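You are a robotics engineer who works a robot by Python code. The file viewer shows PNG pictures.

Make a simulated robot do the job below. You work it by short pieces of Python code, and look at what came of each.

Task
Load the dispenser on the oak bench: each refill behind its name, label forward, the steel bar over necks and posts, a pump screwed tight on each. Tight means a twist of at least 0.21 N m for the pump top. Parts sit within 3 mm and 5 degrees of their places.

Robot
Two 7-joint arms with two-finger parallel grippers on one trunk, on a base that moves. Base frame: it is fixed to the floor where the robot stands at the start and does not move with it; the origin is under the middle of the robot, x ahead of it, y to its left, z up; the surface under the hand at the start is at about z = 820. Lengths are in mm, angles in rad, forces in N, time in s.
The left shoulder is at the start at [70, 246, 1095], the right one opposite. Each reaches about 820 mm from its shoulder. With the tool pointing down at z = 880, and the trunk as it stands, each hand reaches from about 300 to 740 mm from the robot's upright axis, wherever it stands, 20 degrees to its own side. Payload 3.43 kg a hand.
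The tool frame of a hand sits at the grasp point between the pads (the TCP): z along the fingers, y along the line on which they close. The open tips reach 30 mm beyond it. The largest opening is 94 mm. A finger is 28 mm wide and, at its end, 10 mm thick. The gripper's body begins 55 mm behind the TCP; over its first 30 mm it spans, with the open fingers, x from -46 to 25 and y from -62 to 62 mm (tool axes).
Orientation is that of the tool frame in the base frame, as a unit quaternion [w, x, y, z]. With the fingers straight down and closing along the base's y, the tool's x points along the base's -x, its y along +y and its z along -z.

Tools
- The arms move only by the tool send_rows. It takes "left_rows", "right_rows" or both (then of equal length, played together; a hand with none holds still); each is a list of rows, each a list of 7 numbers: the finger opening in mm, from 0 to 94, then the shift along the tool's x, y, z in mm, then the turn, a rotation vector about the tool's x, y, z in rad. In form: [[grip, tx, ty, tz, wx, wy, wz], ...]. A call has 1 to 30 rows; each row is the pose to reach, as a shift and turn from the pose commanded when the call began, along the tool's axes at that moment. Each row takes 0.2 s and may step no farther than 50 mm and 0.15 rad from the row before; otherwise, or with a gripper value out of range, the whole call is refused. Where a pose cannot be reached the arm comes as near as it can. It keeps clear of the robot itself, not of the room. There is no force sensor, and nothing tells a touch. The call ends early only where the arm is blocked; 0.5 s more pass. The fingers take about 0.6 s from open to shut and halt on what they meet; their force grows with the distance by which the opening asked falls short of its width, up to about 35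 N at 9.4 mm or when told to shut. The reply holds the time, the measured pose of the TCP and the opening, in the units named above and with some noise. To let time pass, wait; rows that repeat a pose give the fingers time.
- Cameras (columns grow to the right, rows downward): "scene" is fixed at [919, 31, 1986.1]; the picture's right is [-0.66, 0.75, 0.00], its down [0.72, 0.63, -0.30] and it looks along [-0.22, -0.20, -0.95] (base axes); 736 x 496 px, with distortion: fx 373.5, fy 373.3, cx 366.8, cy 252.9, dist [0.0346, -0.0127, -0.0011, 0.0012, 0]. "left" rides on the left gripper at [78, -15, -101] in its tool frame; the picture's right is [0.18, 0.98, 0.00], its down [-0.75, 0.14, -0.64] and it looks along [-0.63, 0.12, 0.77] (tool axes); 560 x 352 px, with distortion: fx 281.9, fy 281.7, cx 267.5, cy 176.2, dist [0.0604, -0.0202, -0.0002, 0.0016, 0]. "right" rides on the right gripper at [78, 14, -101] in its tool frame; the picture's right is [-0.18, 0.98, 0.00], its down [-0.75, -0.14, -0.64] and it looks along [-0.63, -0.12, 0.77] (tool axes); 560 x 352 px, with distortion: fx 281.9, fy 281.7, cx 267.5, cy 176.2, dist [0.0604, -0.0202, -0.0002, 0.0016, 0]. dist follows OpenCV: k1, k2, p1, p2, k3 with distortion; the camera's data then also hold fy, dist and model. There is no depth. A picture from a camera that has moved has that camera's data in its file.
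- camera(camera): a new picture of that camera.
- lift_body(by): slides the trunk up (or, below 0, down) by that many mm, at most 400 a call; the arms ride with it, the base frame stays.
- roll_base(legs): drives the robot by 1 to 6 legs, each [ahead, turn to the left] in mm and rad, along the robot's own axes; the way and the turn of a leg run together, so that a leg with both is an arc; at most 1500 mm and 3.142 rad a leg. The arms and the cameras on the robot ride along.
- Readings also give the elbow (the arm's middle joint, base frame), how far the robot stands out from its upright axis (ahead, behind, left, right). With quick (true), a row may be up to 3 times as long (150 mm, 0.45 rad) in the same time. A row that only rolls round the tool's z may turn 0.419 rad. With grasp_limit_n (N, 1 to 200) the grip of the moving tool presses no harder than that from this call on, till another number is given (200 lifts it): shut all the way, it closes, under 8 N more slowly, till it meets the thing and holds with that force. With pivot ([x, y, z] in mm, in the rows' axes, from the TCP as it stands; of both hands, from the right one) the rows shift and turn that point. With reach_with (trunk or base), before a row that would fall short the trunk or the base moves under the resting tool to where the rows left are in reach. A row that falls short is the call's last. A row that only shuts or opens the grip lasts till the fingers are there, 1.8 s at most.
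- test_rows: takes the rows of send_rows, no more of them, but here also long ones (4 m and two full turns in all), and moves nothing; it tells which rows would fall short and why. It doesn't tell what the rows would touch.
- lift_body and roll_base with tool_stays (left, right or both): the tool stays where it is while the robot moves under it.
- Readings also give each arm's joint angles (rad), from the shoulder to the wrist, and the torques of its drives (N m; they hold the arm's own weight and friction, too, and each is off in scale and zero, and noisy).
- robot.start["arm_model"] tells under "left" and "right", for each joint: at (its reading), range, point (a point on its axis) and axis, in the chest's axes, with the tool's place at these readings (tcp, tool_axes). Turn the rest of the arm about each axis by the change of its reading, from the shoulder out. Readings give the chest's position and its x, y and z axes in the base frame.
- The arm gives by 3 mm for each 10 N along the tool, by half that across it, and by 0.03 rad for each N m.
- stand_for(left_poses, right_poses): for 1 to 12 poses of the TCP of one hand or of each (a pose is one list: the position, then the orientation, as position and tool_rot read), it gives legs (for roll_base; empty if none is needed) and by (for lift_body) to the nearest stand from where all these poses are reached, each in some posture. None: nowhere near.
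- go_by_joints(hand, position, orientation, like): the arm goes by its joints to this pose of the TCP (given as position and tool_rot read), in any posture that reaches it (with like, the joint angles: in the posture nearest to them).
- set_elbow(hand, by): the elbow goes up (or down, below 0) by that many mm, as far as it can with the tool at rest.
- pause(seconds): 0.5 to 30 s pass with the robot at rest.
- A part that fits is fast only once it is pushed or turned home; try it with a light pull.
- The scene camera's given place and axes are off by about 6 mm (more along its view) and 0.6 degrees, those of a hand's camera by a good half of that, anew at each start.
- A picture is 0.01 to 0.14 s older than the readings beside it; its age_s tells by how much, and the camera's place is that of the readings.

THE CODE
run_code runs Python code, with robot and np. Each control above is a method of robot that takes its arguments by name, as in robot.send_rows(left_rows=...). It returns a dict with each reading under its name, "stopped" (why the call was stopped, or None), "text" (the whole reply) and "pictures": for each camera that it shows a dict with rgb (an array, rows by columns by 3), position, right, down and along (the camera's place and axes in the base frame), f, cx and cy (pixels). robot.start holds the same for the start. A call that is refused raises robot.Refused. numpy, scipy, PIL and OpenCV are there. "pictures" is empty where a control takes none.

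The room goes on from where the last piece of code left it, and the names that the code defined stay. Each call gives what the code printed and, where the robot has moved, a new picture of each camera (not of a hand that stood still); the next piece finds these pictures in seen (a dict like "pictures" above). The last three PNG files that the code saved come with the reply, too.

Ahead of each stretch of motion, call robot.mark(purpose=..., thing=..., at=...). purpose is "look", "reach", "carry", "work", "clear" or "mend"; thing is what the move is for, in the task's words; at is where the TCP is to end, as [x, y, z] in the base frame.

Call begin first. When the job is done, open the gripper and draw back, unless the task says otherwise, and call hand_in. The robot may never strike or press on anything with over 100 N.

Request:
begin()

```text
The code runs in /workdir/runs/start0.
time_s: 0.0
left_position: [424.0, -2.1, 1201.6]
left_tool_rot: [0.0, 0.0, 1.0, 0.0]
left_grip_width: 93.9
left_joint angles: [2.456, 0.215, 1.323, 1.354, 1.665, 2.159, -2.791]
left_joint torques: [12.2, 4.33, 4.8, -6.36, 0.17, 0.06, -0.06]
left_elbow: [258.3, 278.1, 1312.4]
right_position: [394.4, -435.8, 1139.0]
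right_tool_rot: [0.0, 0.0, 1.0, 0.001]
right_grip_width: 94.1
right_joint angles: [2.96, -0.175, -0.707, 1.772, 0.737, -1.611, -0.265]
right_joint torques: [8.53, -2.05, -2.31, -6.28, -0.15, -0.02, 0.03]
right_elbow: [143.3, -213.0, 1374.9]
trunk travel left (down, up): [-675.0, 165.0]
robot x, y, heading: [-0.2, 3.1, -0.008]
stands out: [480.0, 272.0, 352.0, 497.0]
chest position: [-0.8, 0.9, 1094.1]
chest axes: [[1.0, 0.0, -0.0001], [0.0, 1.0, 0.0], [0.0001, 0.0, 1.0]]
at 0 s; pictures: scene, right, left
```

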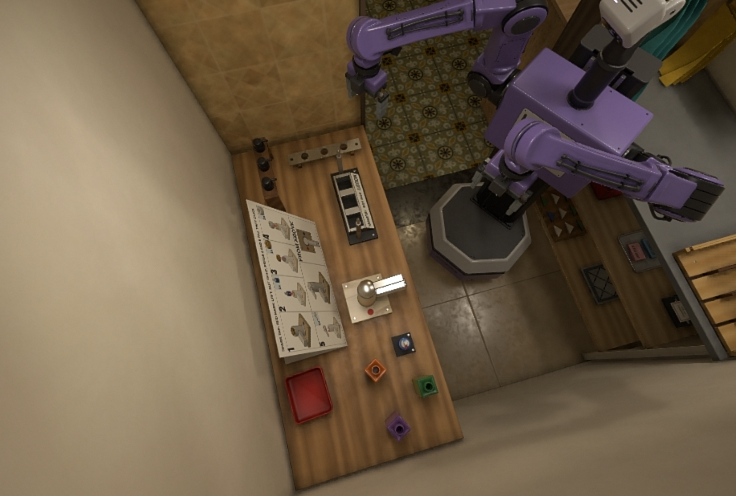

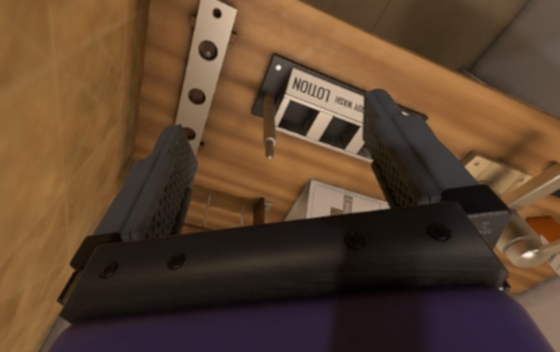

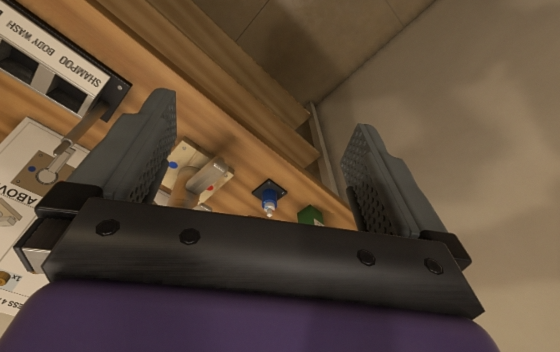

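```python
from PIL import Image
import cv2, json
S=robot.start
print(S.keys())
for k,v in S['pictures'].items():
    print(k,{a:b for a,b in v.items() if a!='rgb'})
print(S['arm_model'])
def save(img,name,box=None,s=3):
    im=Image.fromarray(img)
    if box: im=im.crop(box)
    im=im.resize((int(im.width*s),int(im.height*s)),Image.LANCZOS)
    im.save(name)
sc=S['pictures']['scene']['rgb']
save(sc,'a.png',(220,110,420,290),6)
save(sc,'b.png',(230,180,400,380),6)
save(sc,'c.png',(270,260,480,470),5)
```

```text
dict_keys(['stopped', 'text', 'time_s', 'left_position', 'left_tool_rot', 'left_grip_width', 'left_joint angles', 'left_joint torques', 'left_elbow', 'right_position', 'right_tool_rot', 'right_grip_width', 'right_joint angles', 'right_joint torques', 'right_elbow', 'trunk travel left (down, up)', 'robot x, y, heading', 'stands out', 'chest position', 'chest axes', 'pictures', 'arm_model'])
scene {'position': array([ 919. ,   31. , 1986.1]), 'right': array([-0.6626,  0.749 ,  0.    ]), 'down': array([ 0.7151,  0.6326, -0.2975]), 'along': array([-0.2228, -0.1971, -0.9547]), 'f': 373.5, 'cx': 366.8, 'cy': 252.9, 'fy': 373.3, 'dist': array([ 0.0346, -0.0127, -0.0011,  0.0012,  0.    ]), 'model': 'radial', 'age_s': 0.047}
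right {'position': array([ 317.5, -421.5, 1239.9]), 'right': array([0.1845, 0.9828, 0.0013]), 'down': array([ 0.7539, -0.1424,  0.6414]), 'along': array([ 0.6305, -0.1175, -0.7672]), 'f': 281.9, 'cx': 267.5, 'cy': 176.2, 'fy': 281.7, 'dist': array([ 0.0604, -0.0202, -0.0002,  0.0016,  0.    ]), 'model': 'radial', 'age_s': 0.036}
left {'position': array([ 346.7,  -18.6, 1301.6]), 'right': array([-0.1846,  0.9828,  0.0011]), 'down': array([0.7533, 0.1408, 0.6424]), 'along': array([ 0.6312,  0.1195, -0.7663]), 'f': 281.9, 'cx': 267.5, 'cy': 176.2, 'fy': 281.7, 'dist': array([ 0.0604, -0.0202, -0.0002,  0.0016,  0.    ]), 'model': 'radial', 'age_s': 0.044}
{'left': {'at': [2.45515, 0.21398, 1.32296, 1.35438, 1.66417, 2.15862, -2.79061], 'range': [[-1.15192, 2.96706], [-0.40143, 2.56563], [-2.56563, 2.56563], [0.03491, 2.51327], [-2.86234, 2.86234], [-2.86234, 2.86234], [-3.00197, 3.00197]], 'point': [[69.9, 177.1, 0.0], [69.9, 246.3, 0.0], [123.7, 264.8, 65.7], [258.7, 279.7, 219.0], [322.3, 197.8, 258.7], [423.7, -2.3, 296.4], [423.7, -2.3, 241.4]], 'axis': [[0.0, -1.0, 0.0], [-0.7736, 0.0, 0.6337], [-0.6193, -0.2123, -0.7559], [0.7169, 0.2397, -0.6547], [-0.4458, 0.8796, -0.166], [0.2971, 0.8135, 0.4999], [-0.0001, 0.0004, 1.0]], 'slides': [False, False, False, False, False, False, False], 'tcp': [423.8, -2.4, 106.4], 'tool_axes': [[-1.0, -0.0006, -0.0001], [-0.0006, 1.0, -0.0004], [0.0001, -0.0004, -1.0]]}, 'right': {'at': [2.96008, -0.17471, -0.70703, 1.77221, 0.73653, -1.61146, -0.26494], 'range': [[-1.15192, 2.96706], [-0.40143, 2.56563], [-2.56563, 2.56563], [0.03491, 2.51327], [-2.86234, 2.86234], [-2.86234, 2.86234], [-3.00197, 3.00197]], 'point': [[69.9, -177.0, 0.0], [69.9, -246.2, 0.1], [85.4, -231.1, 84.2], [144.2, -214.9, 279.7], [230.6, -284.4, 284.2], [393.7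, -434.9, 234.3], [393.8, -434.9, 179.3]], 'axis': [[0.0, -1.0, 0.0], [0.9836, 0.0, -0.1805], [0.1777, 0.1738, 0.9686], [0.6151, 0.7487, -0.2472], [0.7171, -0.6616, -0.2194], [-0.2266, -0.8358, -0.5001], [0.0002, -0.0001, -1.0]], 'slides': [False, False, False, False, False, False, False], 'tcp': [393.8, -434.9, 44.3], 'tool_axes': [[-1.0, -0.0001, -0.0002], [-0.0001, 1.0, -0.0001], [0.0002, -0.0001, -1.0]]}}
at 0 s; pictures: a.png, b.png, c.png
```

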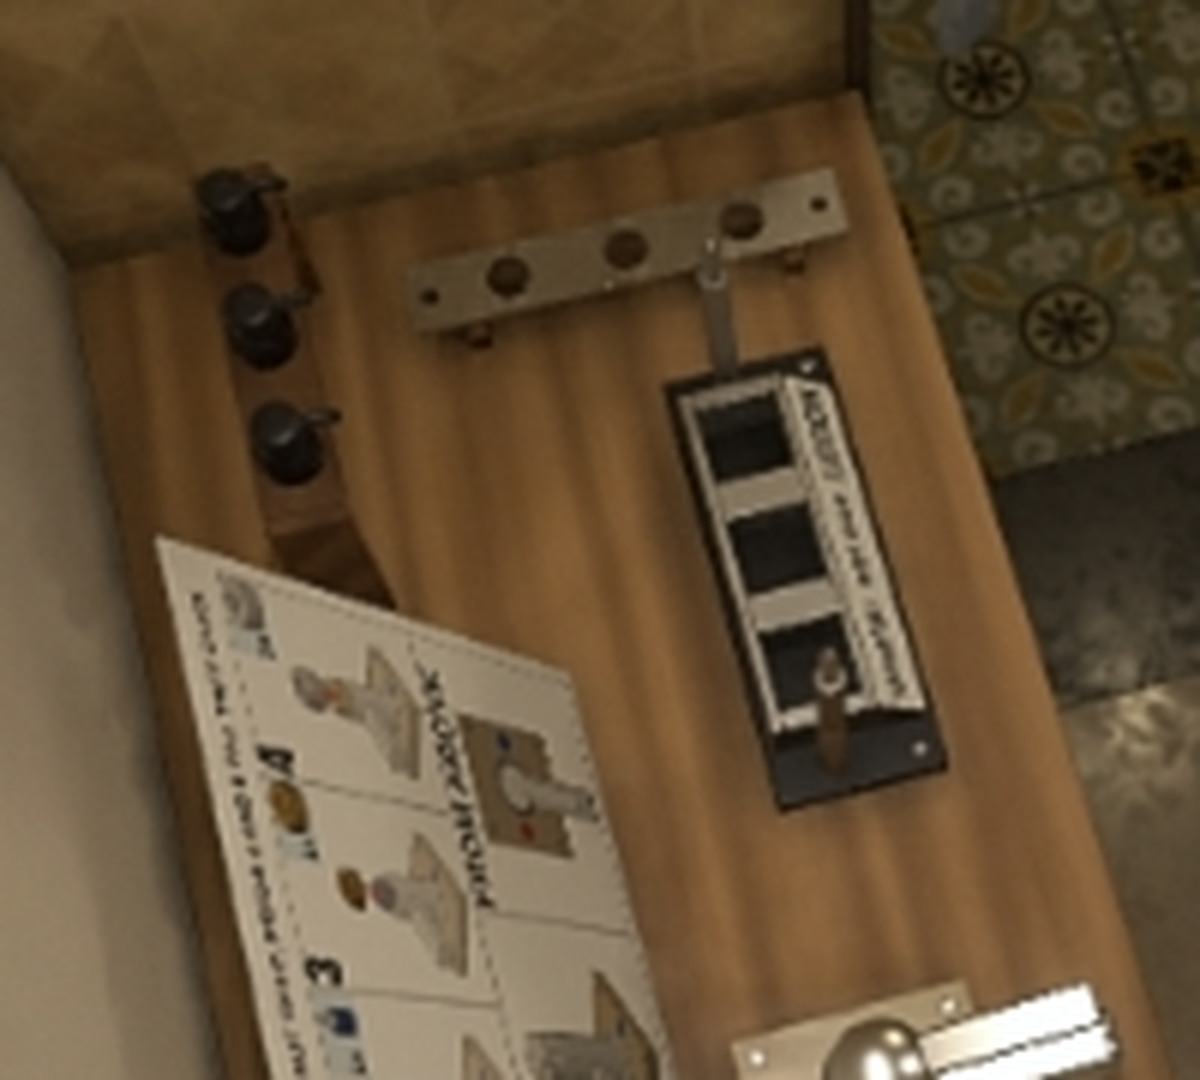

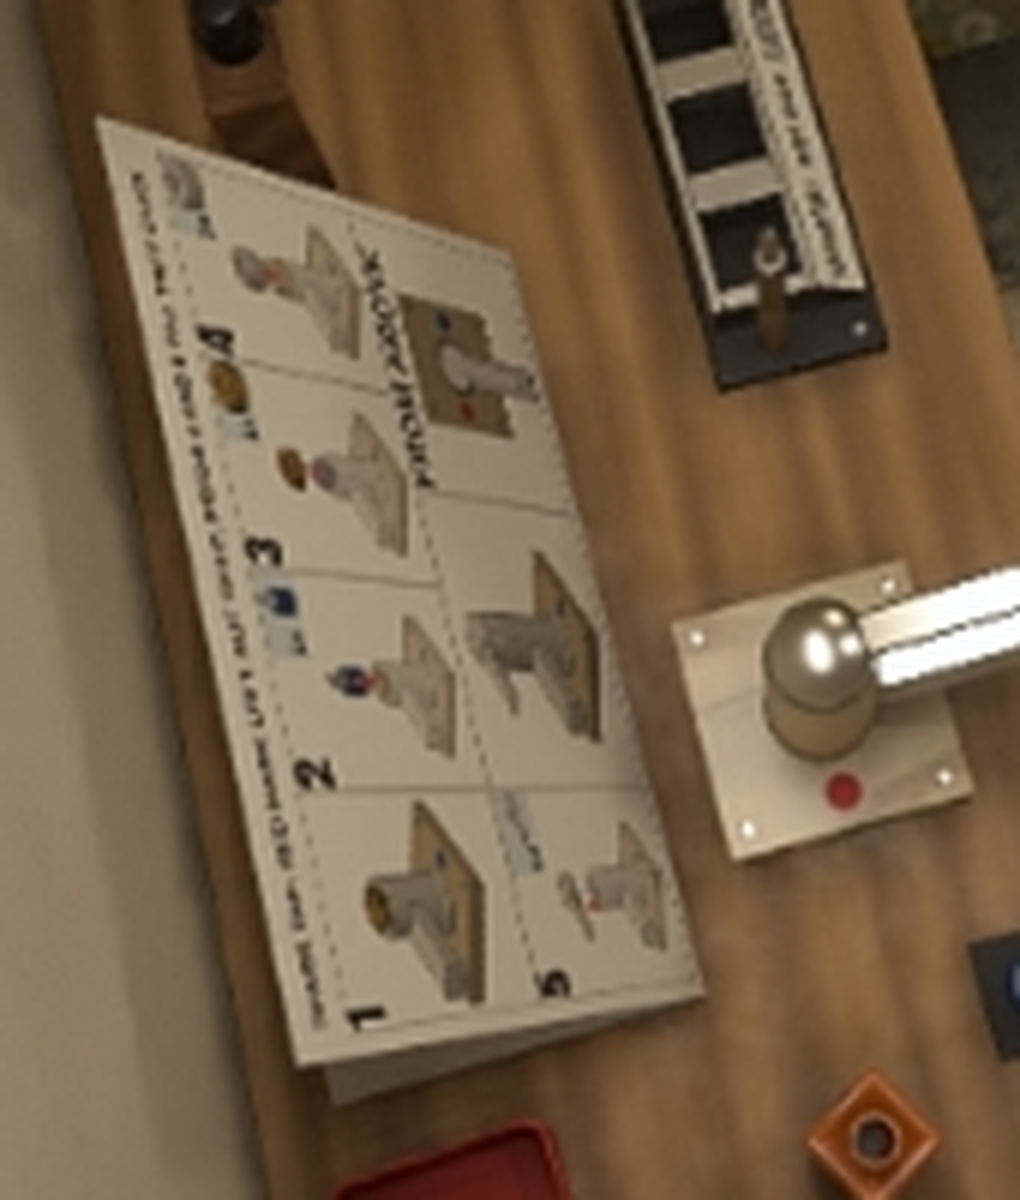

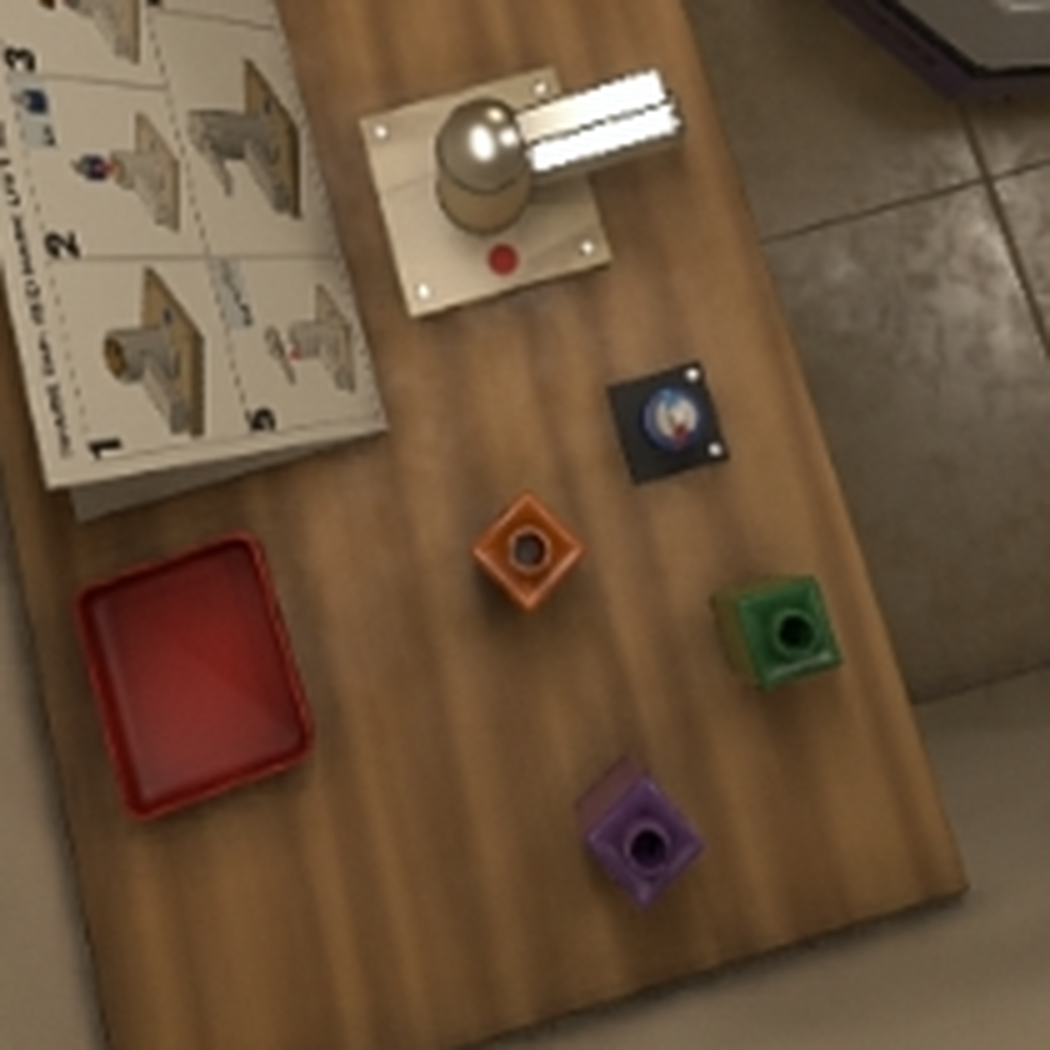

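```python
def K(p): return np.array([[p['f'],0,p['cx']],[0,p.get('fy',p['f']),p['cy']],[0,0,1.]])
def Rm(p): return np.stack([p['right'],p['down'],p['along']],1)
def ray(p,uv):
    n=cv2.undistortPoints(np.array(uv,float).reshape(-1,1,2),K(p),np.array(p['dist'],float)).reshape(-1,2)
    d=np.c_[n,np.ones(len(n))]@Rm(p).T
    d/=np.linalg.norm(d,axis=1)[:,None]
    return d[0] if np.ndim(uv)==1 else d
def onz(p,uv,z):
    d=ray(p,uv); o=np.array(p['position'],float)
    if d.ndim==1: return o+d*(z-o[2])/d[2]
    return o+d*((z-o[2])/d[:,2])[:,None]
def proj(p,X):
    X=np.array(X,float); one=X.ndim==1
    c=(X.reshape(-1,3)-p['position'])@np.linalg.inv(Rm(p)).T
    uv,_=cv2.projectPoints(c,np.zeros(3),np.zeros(3),K(p),np.array(p['dist'],float))
    uv=uv.reshape(-1,2)
    return uv[0] if one else uv
def tri(*obs):
    A=np.zeros((3,3));b=np.zeros(3)
    for p,uv in obs:
        d=ray(p,uv);M=np.eye(3)-np.outer(d,d);A+=M;b+=M@p['position']
    X=np.linalg.solve(A,b)
    return X,[np.round(proj(p,X)-np.array(uv),1) for p,uv in obs]
np.set_printoptions(precision=1,suppress=True)
P0=S['pictures']; ps=P0['scene']
for n,uv in dict(c1=(363.5,125.5),c2=(463,437),c3=(297,490),c4=(232,154),orange=(375.7,370),green=(429,386),purple=(399.5,429.5),tap=(367,288),cart=(404.5,343.5),d1=(357.5,168),d2=(377.5,238),d3=(350,245),d4=(331,174),bar1=(291.7,159.3),bar2=(356.5,144),p1=(258,143),p2=(262,163),p3=(267,183)).items():
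    print(n,onz(ps,uv,820),onz(ps,uv,900))
save(P0['right']['rgb'],'a.png',None,2.5)
save(P0['left']['rgb'],'b.png',None,2.5)
save(sc,'c.png',None,2)
```

```text
c1 [ 291.  -540.8  820. ] [ 334.1 -501.6  900. ]
c2 [874.6 352.4 820. ] [877.6 330.4 900. ]
c3 [1276.2   94.2  820. ] [1251.7   89.8  900. ]
c4 [ 688.7 -810.4  820. ] [ 704.5 -752.7  900. ]
orange [902.7  51.7 820. ] [903.8  50.3 900. ]
green [832.6 197.7 820. ] [838.5 186.2 900. ]
purple [978.7 207.2 820. ] [974.6 195.1 900. ]
tap [ 734.  -131.8  820. ] [ 746.7 -120.7  900. ]
cart [787.   66.8 820. ] [796.1  64.4 900. ]
d1 [ 434.6 -441.2  820. ] [ 467.8 -408.8  900. ]
d2 [ 584.7 -217.5  820. ] [ 607.6 -200.4  900. ]
d3 [ 663.1 -269.2  820. ] [ 680.7 -248.6  900. ]
d4 [ 513.5 -494.8  820. ] [ 541.3 -458.7  900. ]
bar1 [ 563.3 -638.2  820. ] [ 587.7 -592.3  900. ]
bar2 [ 365.2 -508.4  820. ] [ 403.2 -471.4  900. ]
p1 [ 596.5 -774.5  820. ] [ 618.6 -719.3  900. ]
p2 [ 643.2 -705.7  820. ] [ 662.1 -655.1  900. ]
p3 [ 686.1 -636.4  820. ] [ 702.  -590.6  900. ]
at 0 s; pictures: a.png, b.png, c.png
```

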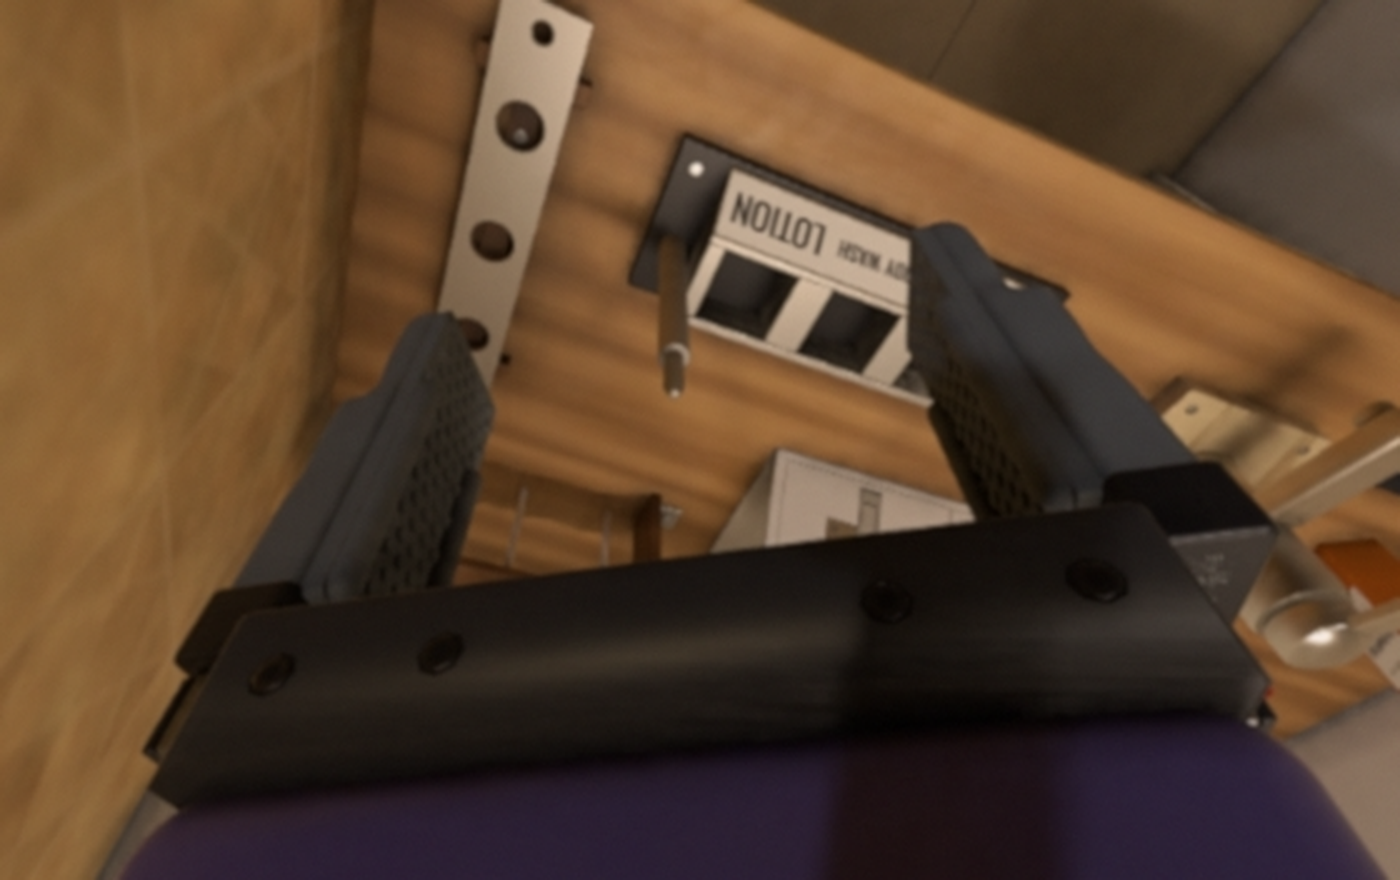

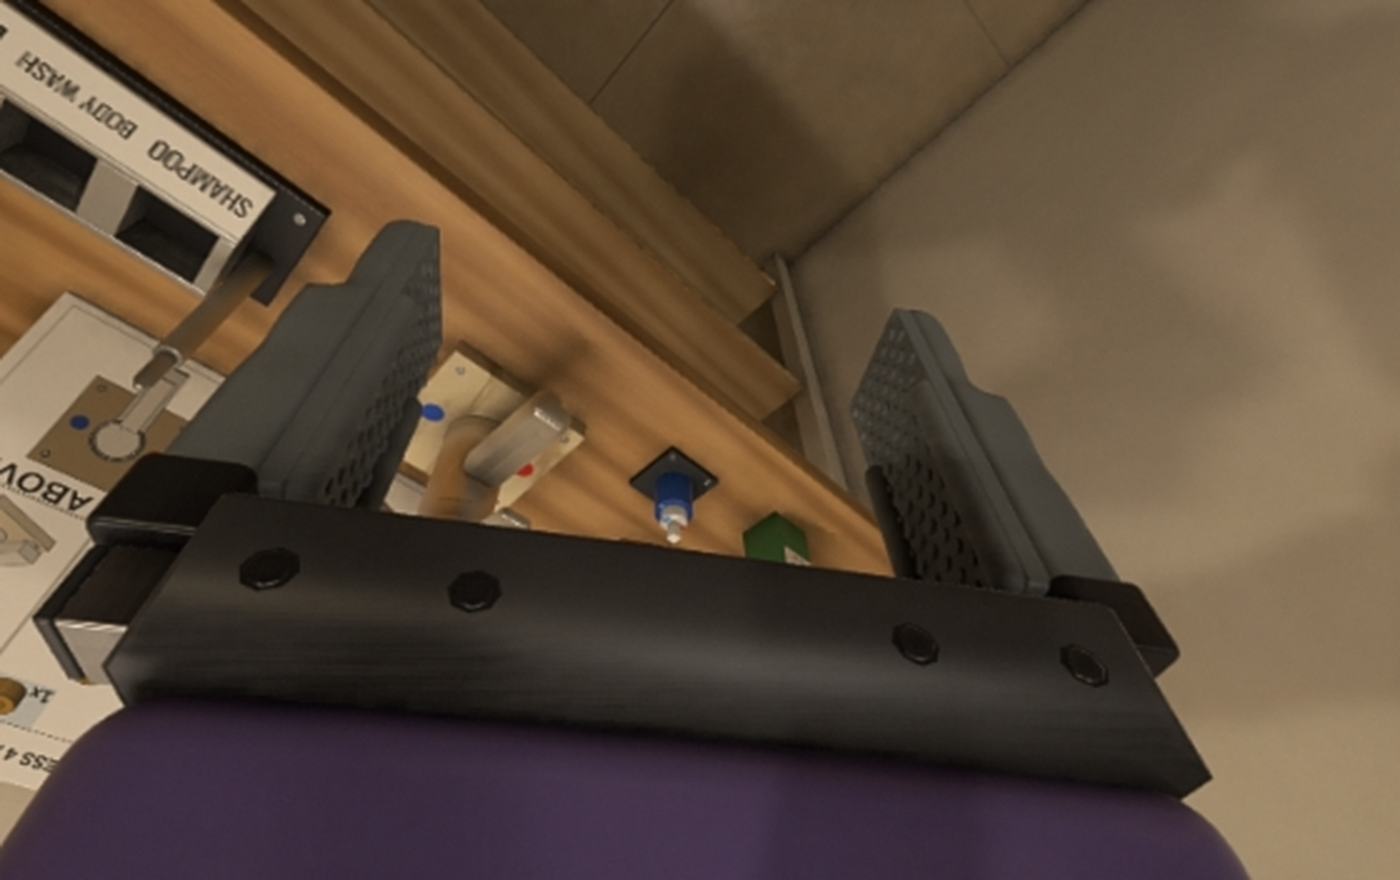

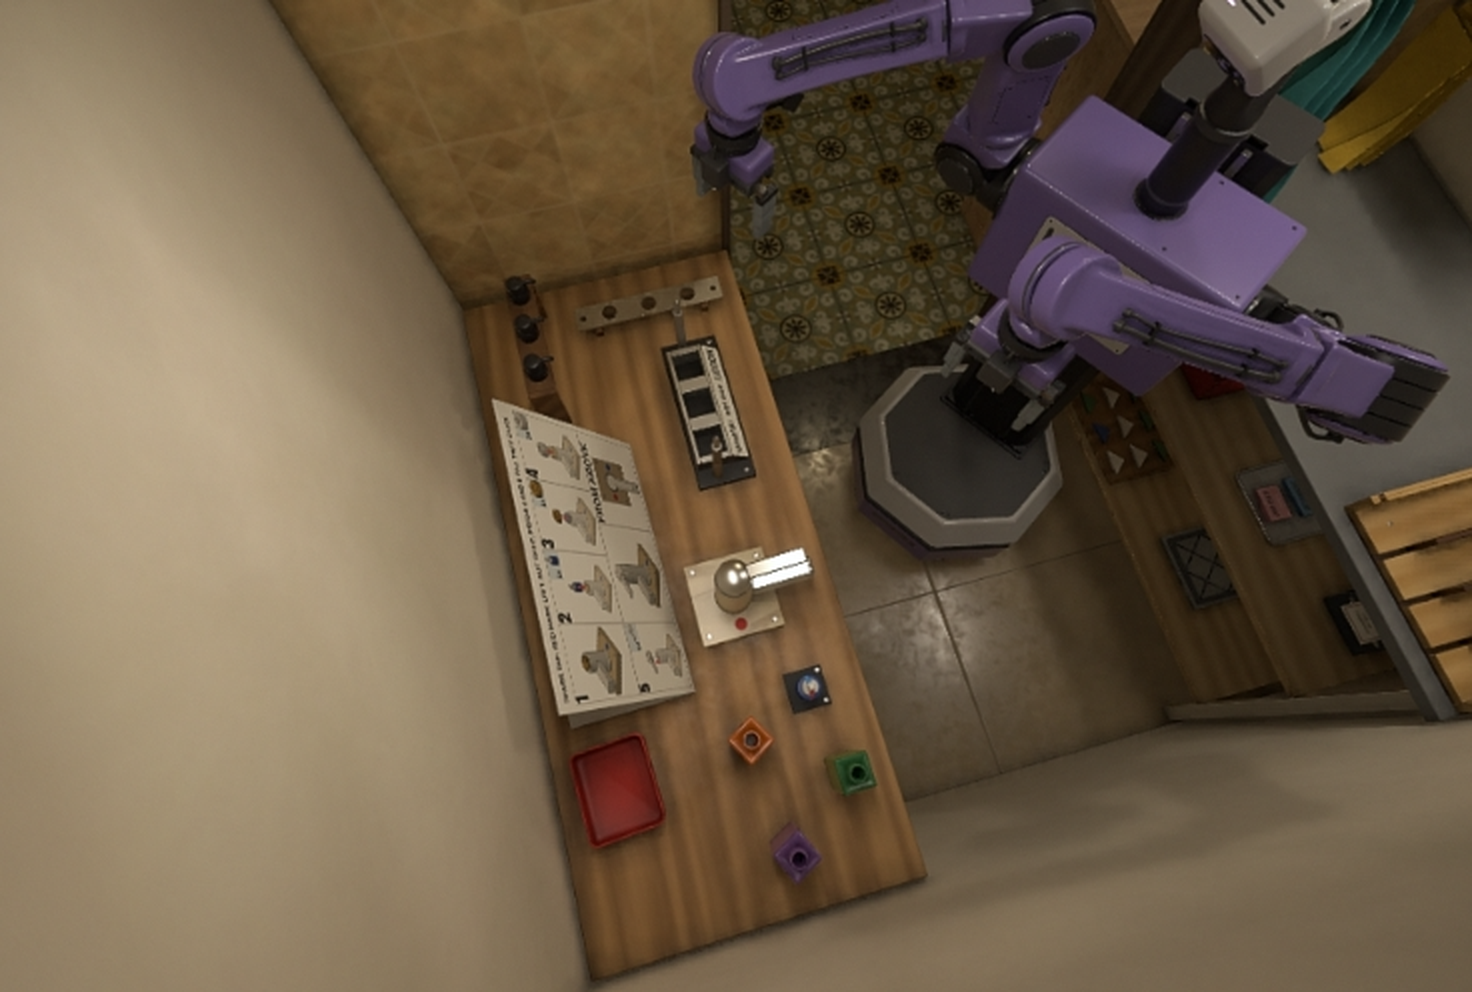

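```python
TH=np.arctan2(-583.6,893.2)
U=np.array([np.cos(TH),np.sin(TH),0]);V=np.array([-np.sin(TH),np.cos(TH),0]);Z=np.array([0,0,1.])
def B(u,v,z): return u*U+v*V+z*Z
def toB(X): 
    X=np.array(X,float); return np.stack([X@U,X@V,X@Z],-1)
def rect(p,z,u0,u1,v0,v1,s,name=None,grid=50,img=None):
    us=np.arange(u1,u0,-1/s);vs=np.arange(v1,v0,-1/s)
    vv,uu=np.meshgrid(vs,us)
    X=uu[...,None]*U+vv[...,None]*V+z*Z
    c=(X.reshape(-1,3)-p['position'])@np.linalg.inv(Rm(p)).T
    x=c[:,0]/c[:,2];y=c[:,1]/c[:,2];r2=x*x+y*y
    k1,k2,p1,p2,k3=p['dist']
    f=1+k1*r2+k2*r2*r2
    xd=x*f+2*p1*x*y+p2*(r2+2*x*x);yd=y*f+p1*(r2+2*y*y)+2*p2*x*y
    mx=(p['f']*xd+p['cx']);my=(p['fy']*yd+p['cy'])
    bad=(c[:,2]<=0)|(r2>2.2);mx[bad]=-10;my[bad]=-10
    out=cv2.remap(p['rgb'] if img is None else img,mx.reshape(uu.shape).astype('f4'),my.reshape(uu.shape).astype('f4'),cv2.INTER_CUBIC)
    out=np.ascontiguousarray(out)
    if grid:
        ov=out.copy()
        for u in np.arange(np.ceil(u0/grid)*grid,u1,grid):
            r=int(round((u1-u)*s));cv2.line(ov,(0,r),(out.shape[1],r),(0,255,255),1);cv2.putText(out,'%d'%u,(2,r-2),0,0.45,(255,255,0),1);cv2.putText(ov,'%d'%u,(2,r-2),0,0.45,(255,255,0),1)
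        for v in np.arange(np.ceil(v0/grid)*grid,v1,grid):
            r=int(round((v1-v)*s));cv2.line(ov,(r,0),(r,out.shape[0]),(0,255,255),1);cv2.putText(out,'%d'%v,(r+2,12),0,0.45,(255,255,0),1);cv2.putText(ov,'%d'%v,(r+2,12),0,0.45,(255,255,0),1)
        out=cv2.addWeighted(out,0.7,ov,0.3,0)
    if name: Image.fromarray(out).save(name)
    return out
rect(ps,820,-700,1100,-500,1000,0.7,'a.png',100)
rect(ps,0,-900,900,-900,1100,0.6,'b.png',100)
rect(ps,820,500,1050,-350,800,1.3,'c.png',50)
print(TH)
```

```text
-0.5787484224790327
at 0 s; pictures: a.png, b.png, c.png
```

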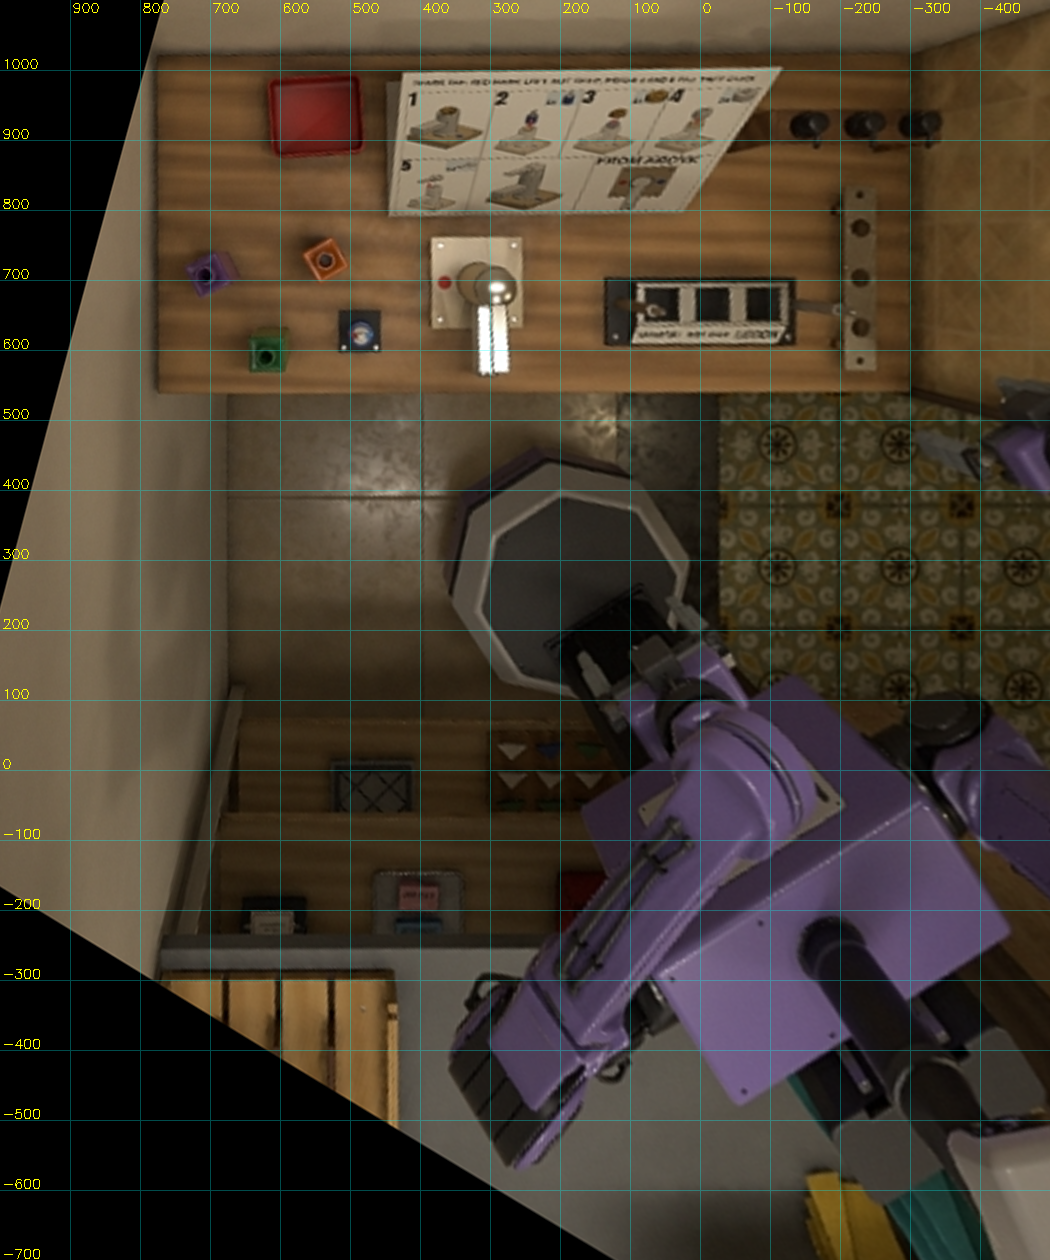

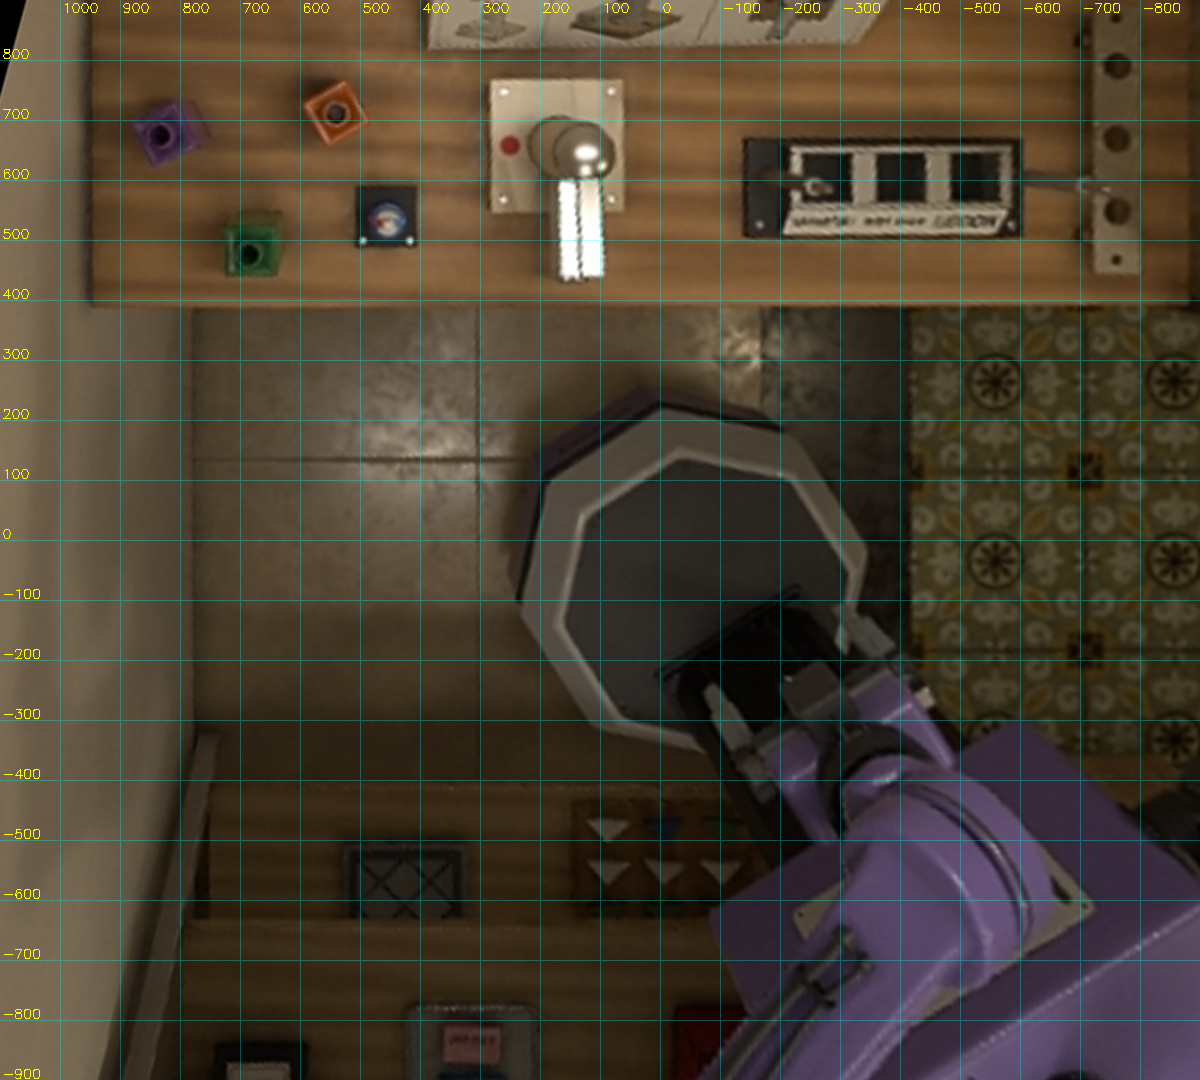

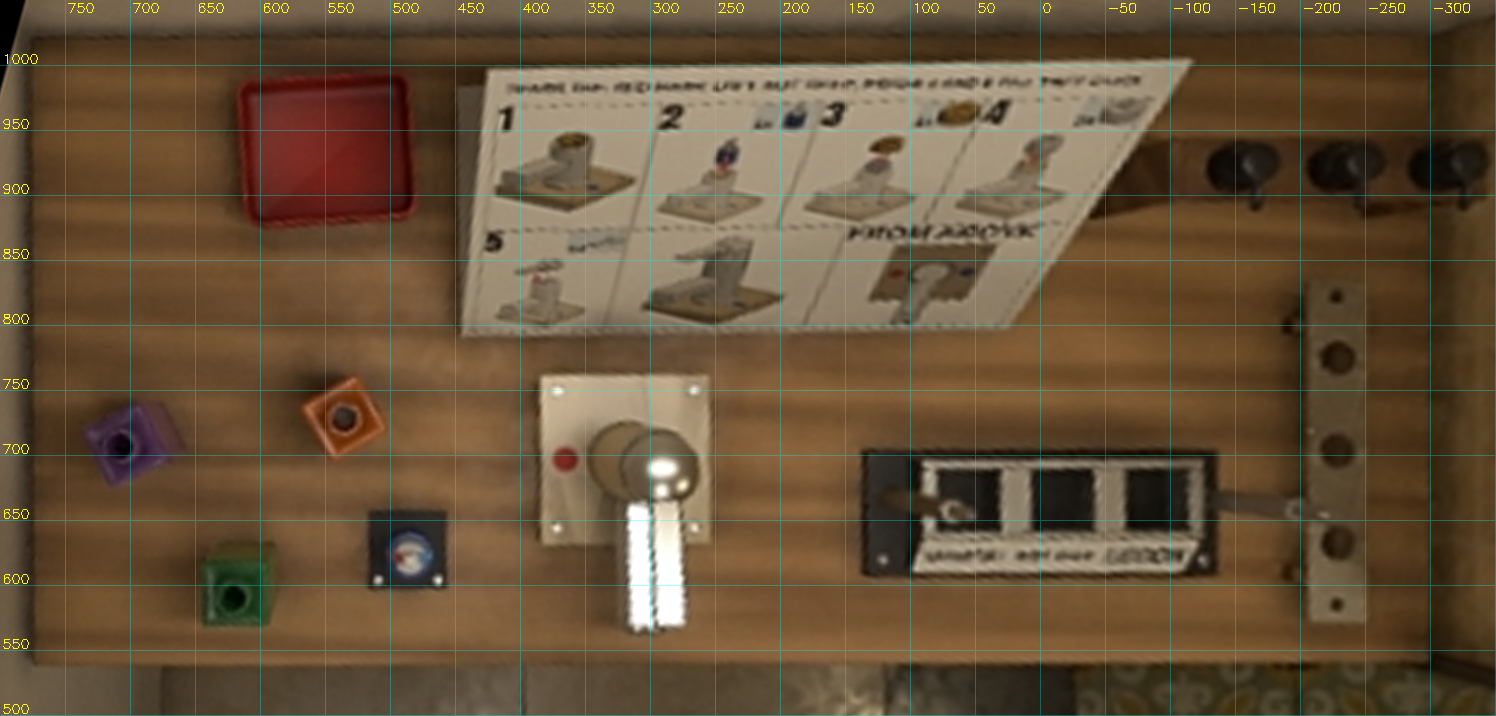

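```python
def zp(x,y,s,x0=0,y0=0): return (x0+(x+0.5)/s-0.5,y0+(y+0.5)/s-0.5)
pr=P0['right'];pl=P0['left']
sa=lambda x,y:zp(x,y,6,220,110)
r=lambda x,y:zp(x,y,2.5)
def T(n,*obs):
    X,e=tri(*obs);print(n,toB(X),e);return toB(X)
T('postR tip',(ps,sa(713,245)),(pr,r(674,393)))
T('postR sh',(ps,sa(711,273)),(pr,r(675,352)))
T('postL tip',(ps,sa(829,655)),(pl,r(139,386)))
T('postL sh',(ps,sa(830,682)),(pl,r(165,357)))
T('screwR',(ps,sa(808,367)),(pr,r(696,169)))
T('screwL',(ps,sa(920,748)),(pl,r(299,218)),(pr,r(1012,284)))
T('plate FL',(ps,sa(947,768)),(pl,r(331,211)),(pr,r(1070,294)))
T('plate FR',(ps,sa(822,348)),(pr,r(686,134)))
T('bar h0',(ps,sa(819,204)),(pr,r(542,33)))
T('bar h1',(ps,sa(740,220)),(pr,r(520,126)))
T('bar h2',(ps,sa(625,248)),(pr,r(492,241)))
T('pocket R back right',(ps,sa(695,408)),(pr,r(697,315)))
T('pocket R front right',(ps,sa(778,390)),(pr,r(725,250)))
T('pocket R front left',(ps,sa(800,465)),(pr,r(799,279)))
T('pocket R back left',(ps,sa(716,486)),(pr,r(765,340)))
sc3=lambda x,y:zp(x,y,5,270,260)
T('cart top',(ps,sc3(676,415)),(pl,r(674,535)))
T('tap plate red',(ps,sc3(503,260)),(pl,r(524,470)))
T('tap spout end',(ps,sc3(672,103)),(pl,r(552,410)))
T('card corner',(ps,sa(572,675)),(pl,r(68,293)),(pr,r(779,449)))
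save(pr['rgb'],'a.png',(150,0,400,240),5)
save(pl['rgb'],'b.png',(0,0,340,240),4)
save(pr['rgb'],'c.png',(440,130,560,300),6)
```

```text
postR tip [ 665.8 -108.2  988.6] [array([0.5, 0.3]), array([-1.4,  0.9])]
postR sh [ 666.2 -109.6  958.5] [array([1.3, 0.7]), array([-3.2,  2.2])]
postL tip [667.  122.2 981. ] [array([0.4, 0.8]), array([-2.3, -0.4])]
postL sh [668.  122.5 951.5] [array([0.1, 0.2]), array([-0.7, -0.1])]
screwR [ 619.5 -113.2  837.8] [array([0.5, 0.2]), array([-1. ,  0.9])]
screwL [620.5 121.  813.1] [array([-0.3,  0.8]), array([-1.5, -5.5]), array([1.4, 4. ])]
plate FL [604.8 140.9 824.9] [array([1.4, 0.5]), array([-1.6,  1.6]), array([-2. , -0.5])]
plate FR [ 607.1 -125.4  832.5] [array([0.8, 0.2]), array([-1.6,  1.4])]
bar h0 [ 587.2 -209.7  846.3] [array([0.5, 0.2]), array([-1.1,  1. ])]
bar h1 [ 633.4 -209.9  846.8] [array([0.8, 0.4]), array([-2. ,  1.5])]
bar h2 [ 702.3 -209.6  845.5] [array([0.9, 0.6]), array([-2.1,  1.3])]
pocket R back right [688.6 -84.9 870.8] [array([1.1, 0.5]), array([-2.2,  1.6])]
pocket R front right [643.3 -85.7 870.3] [array([0.4, 0.1]), array([-0.8,  0.7])]
pocket R front left [643.3 -38.6 869.3] [array([0.3, 0.1]), array([-0.7,  0.5])]
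pocket R back left [689.4 -37.9 867.6] [array([0.9, 0.3]), array([-1.7,  1.2])]
cart top [626.3 488.8 887. ] [array([0.8, 0.5]), array([-1.3, -0.1])]
tap plate red [696.  371.  837.6] [array([0.7, 0.7]), array([-1.4, -0.1])]
tap spout end [577.3 319.4 908.3] [array([1.3, 1.1]), array([-2.8, -0.2])]
card corner [792.9  33.6 825. ] [array([0.9, 0.8]), array([-1.5,  0.2]), array([-1.1,  0.3])]
at 0 s; pictures: a.png, b.png, c.png
```

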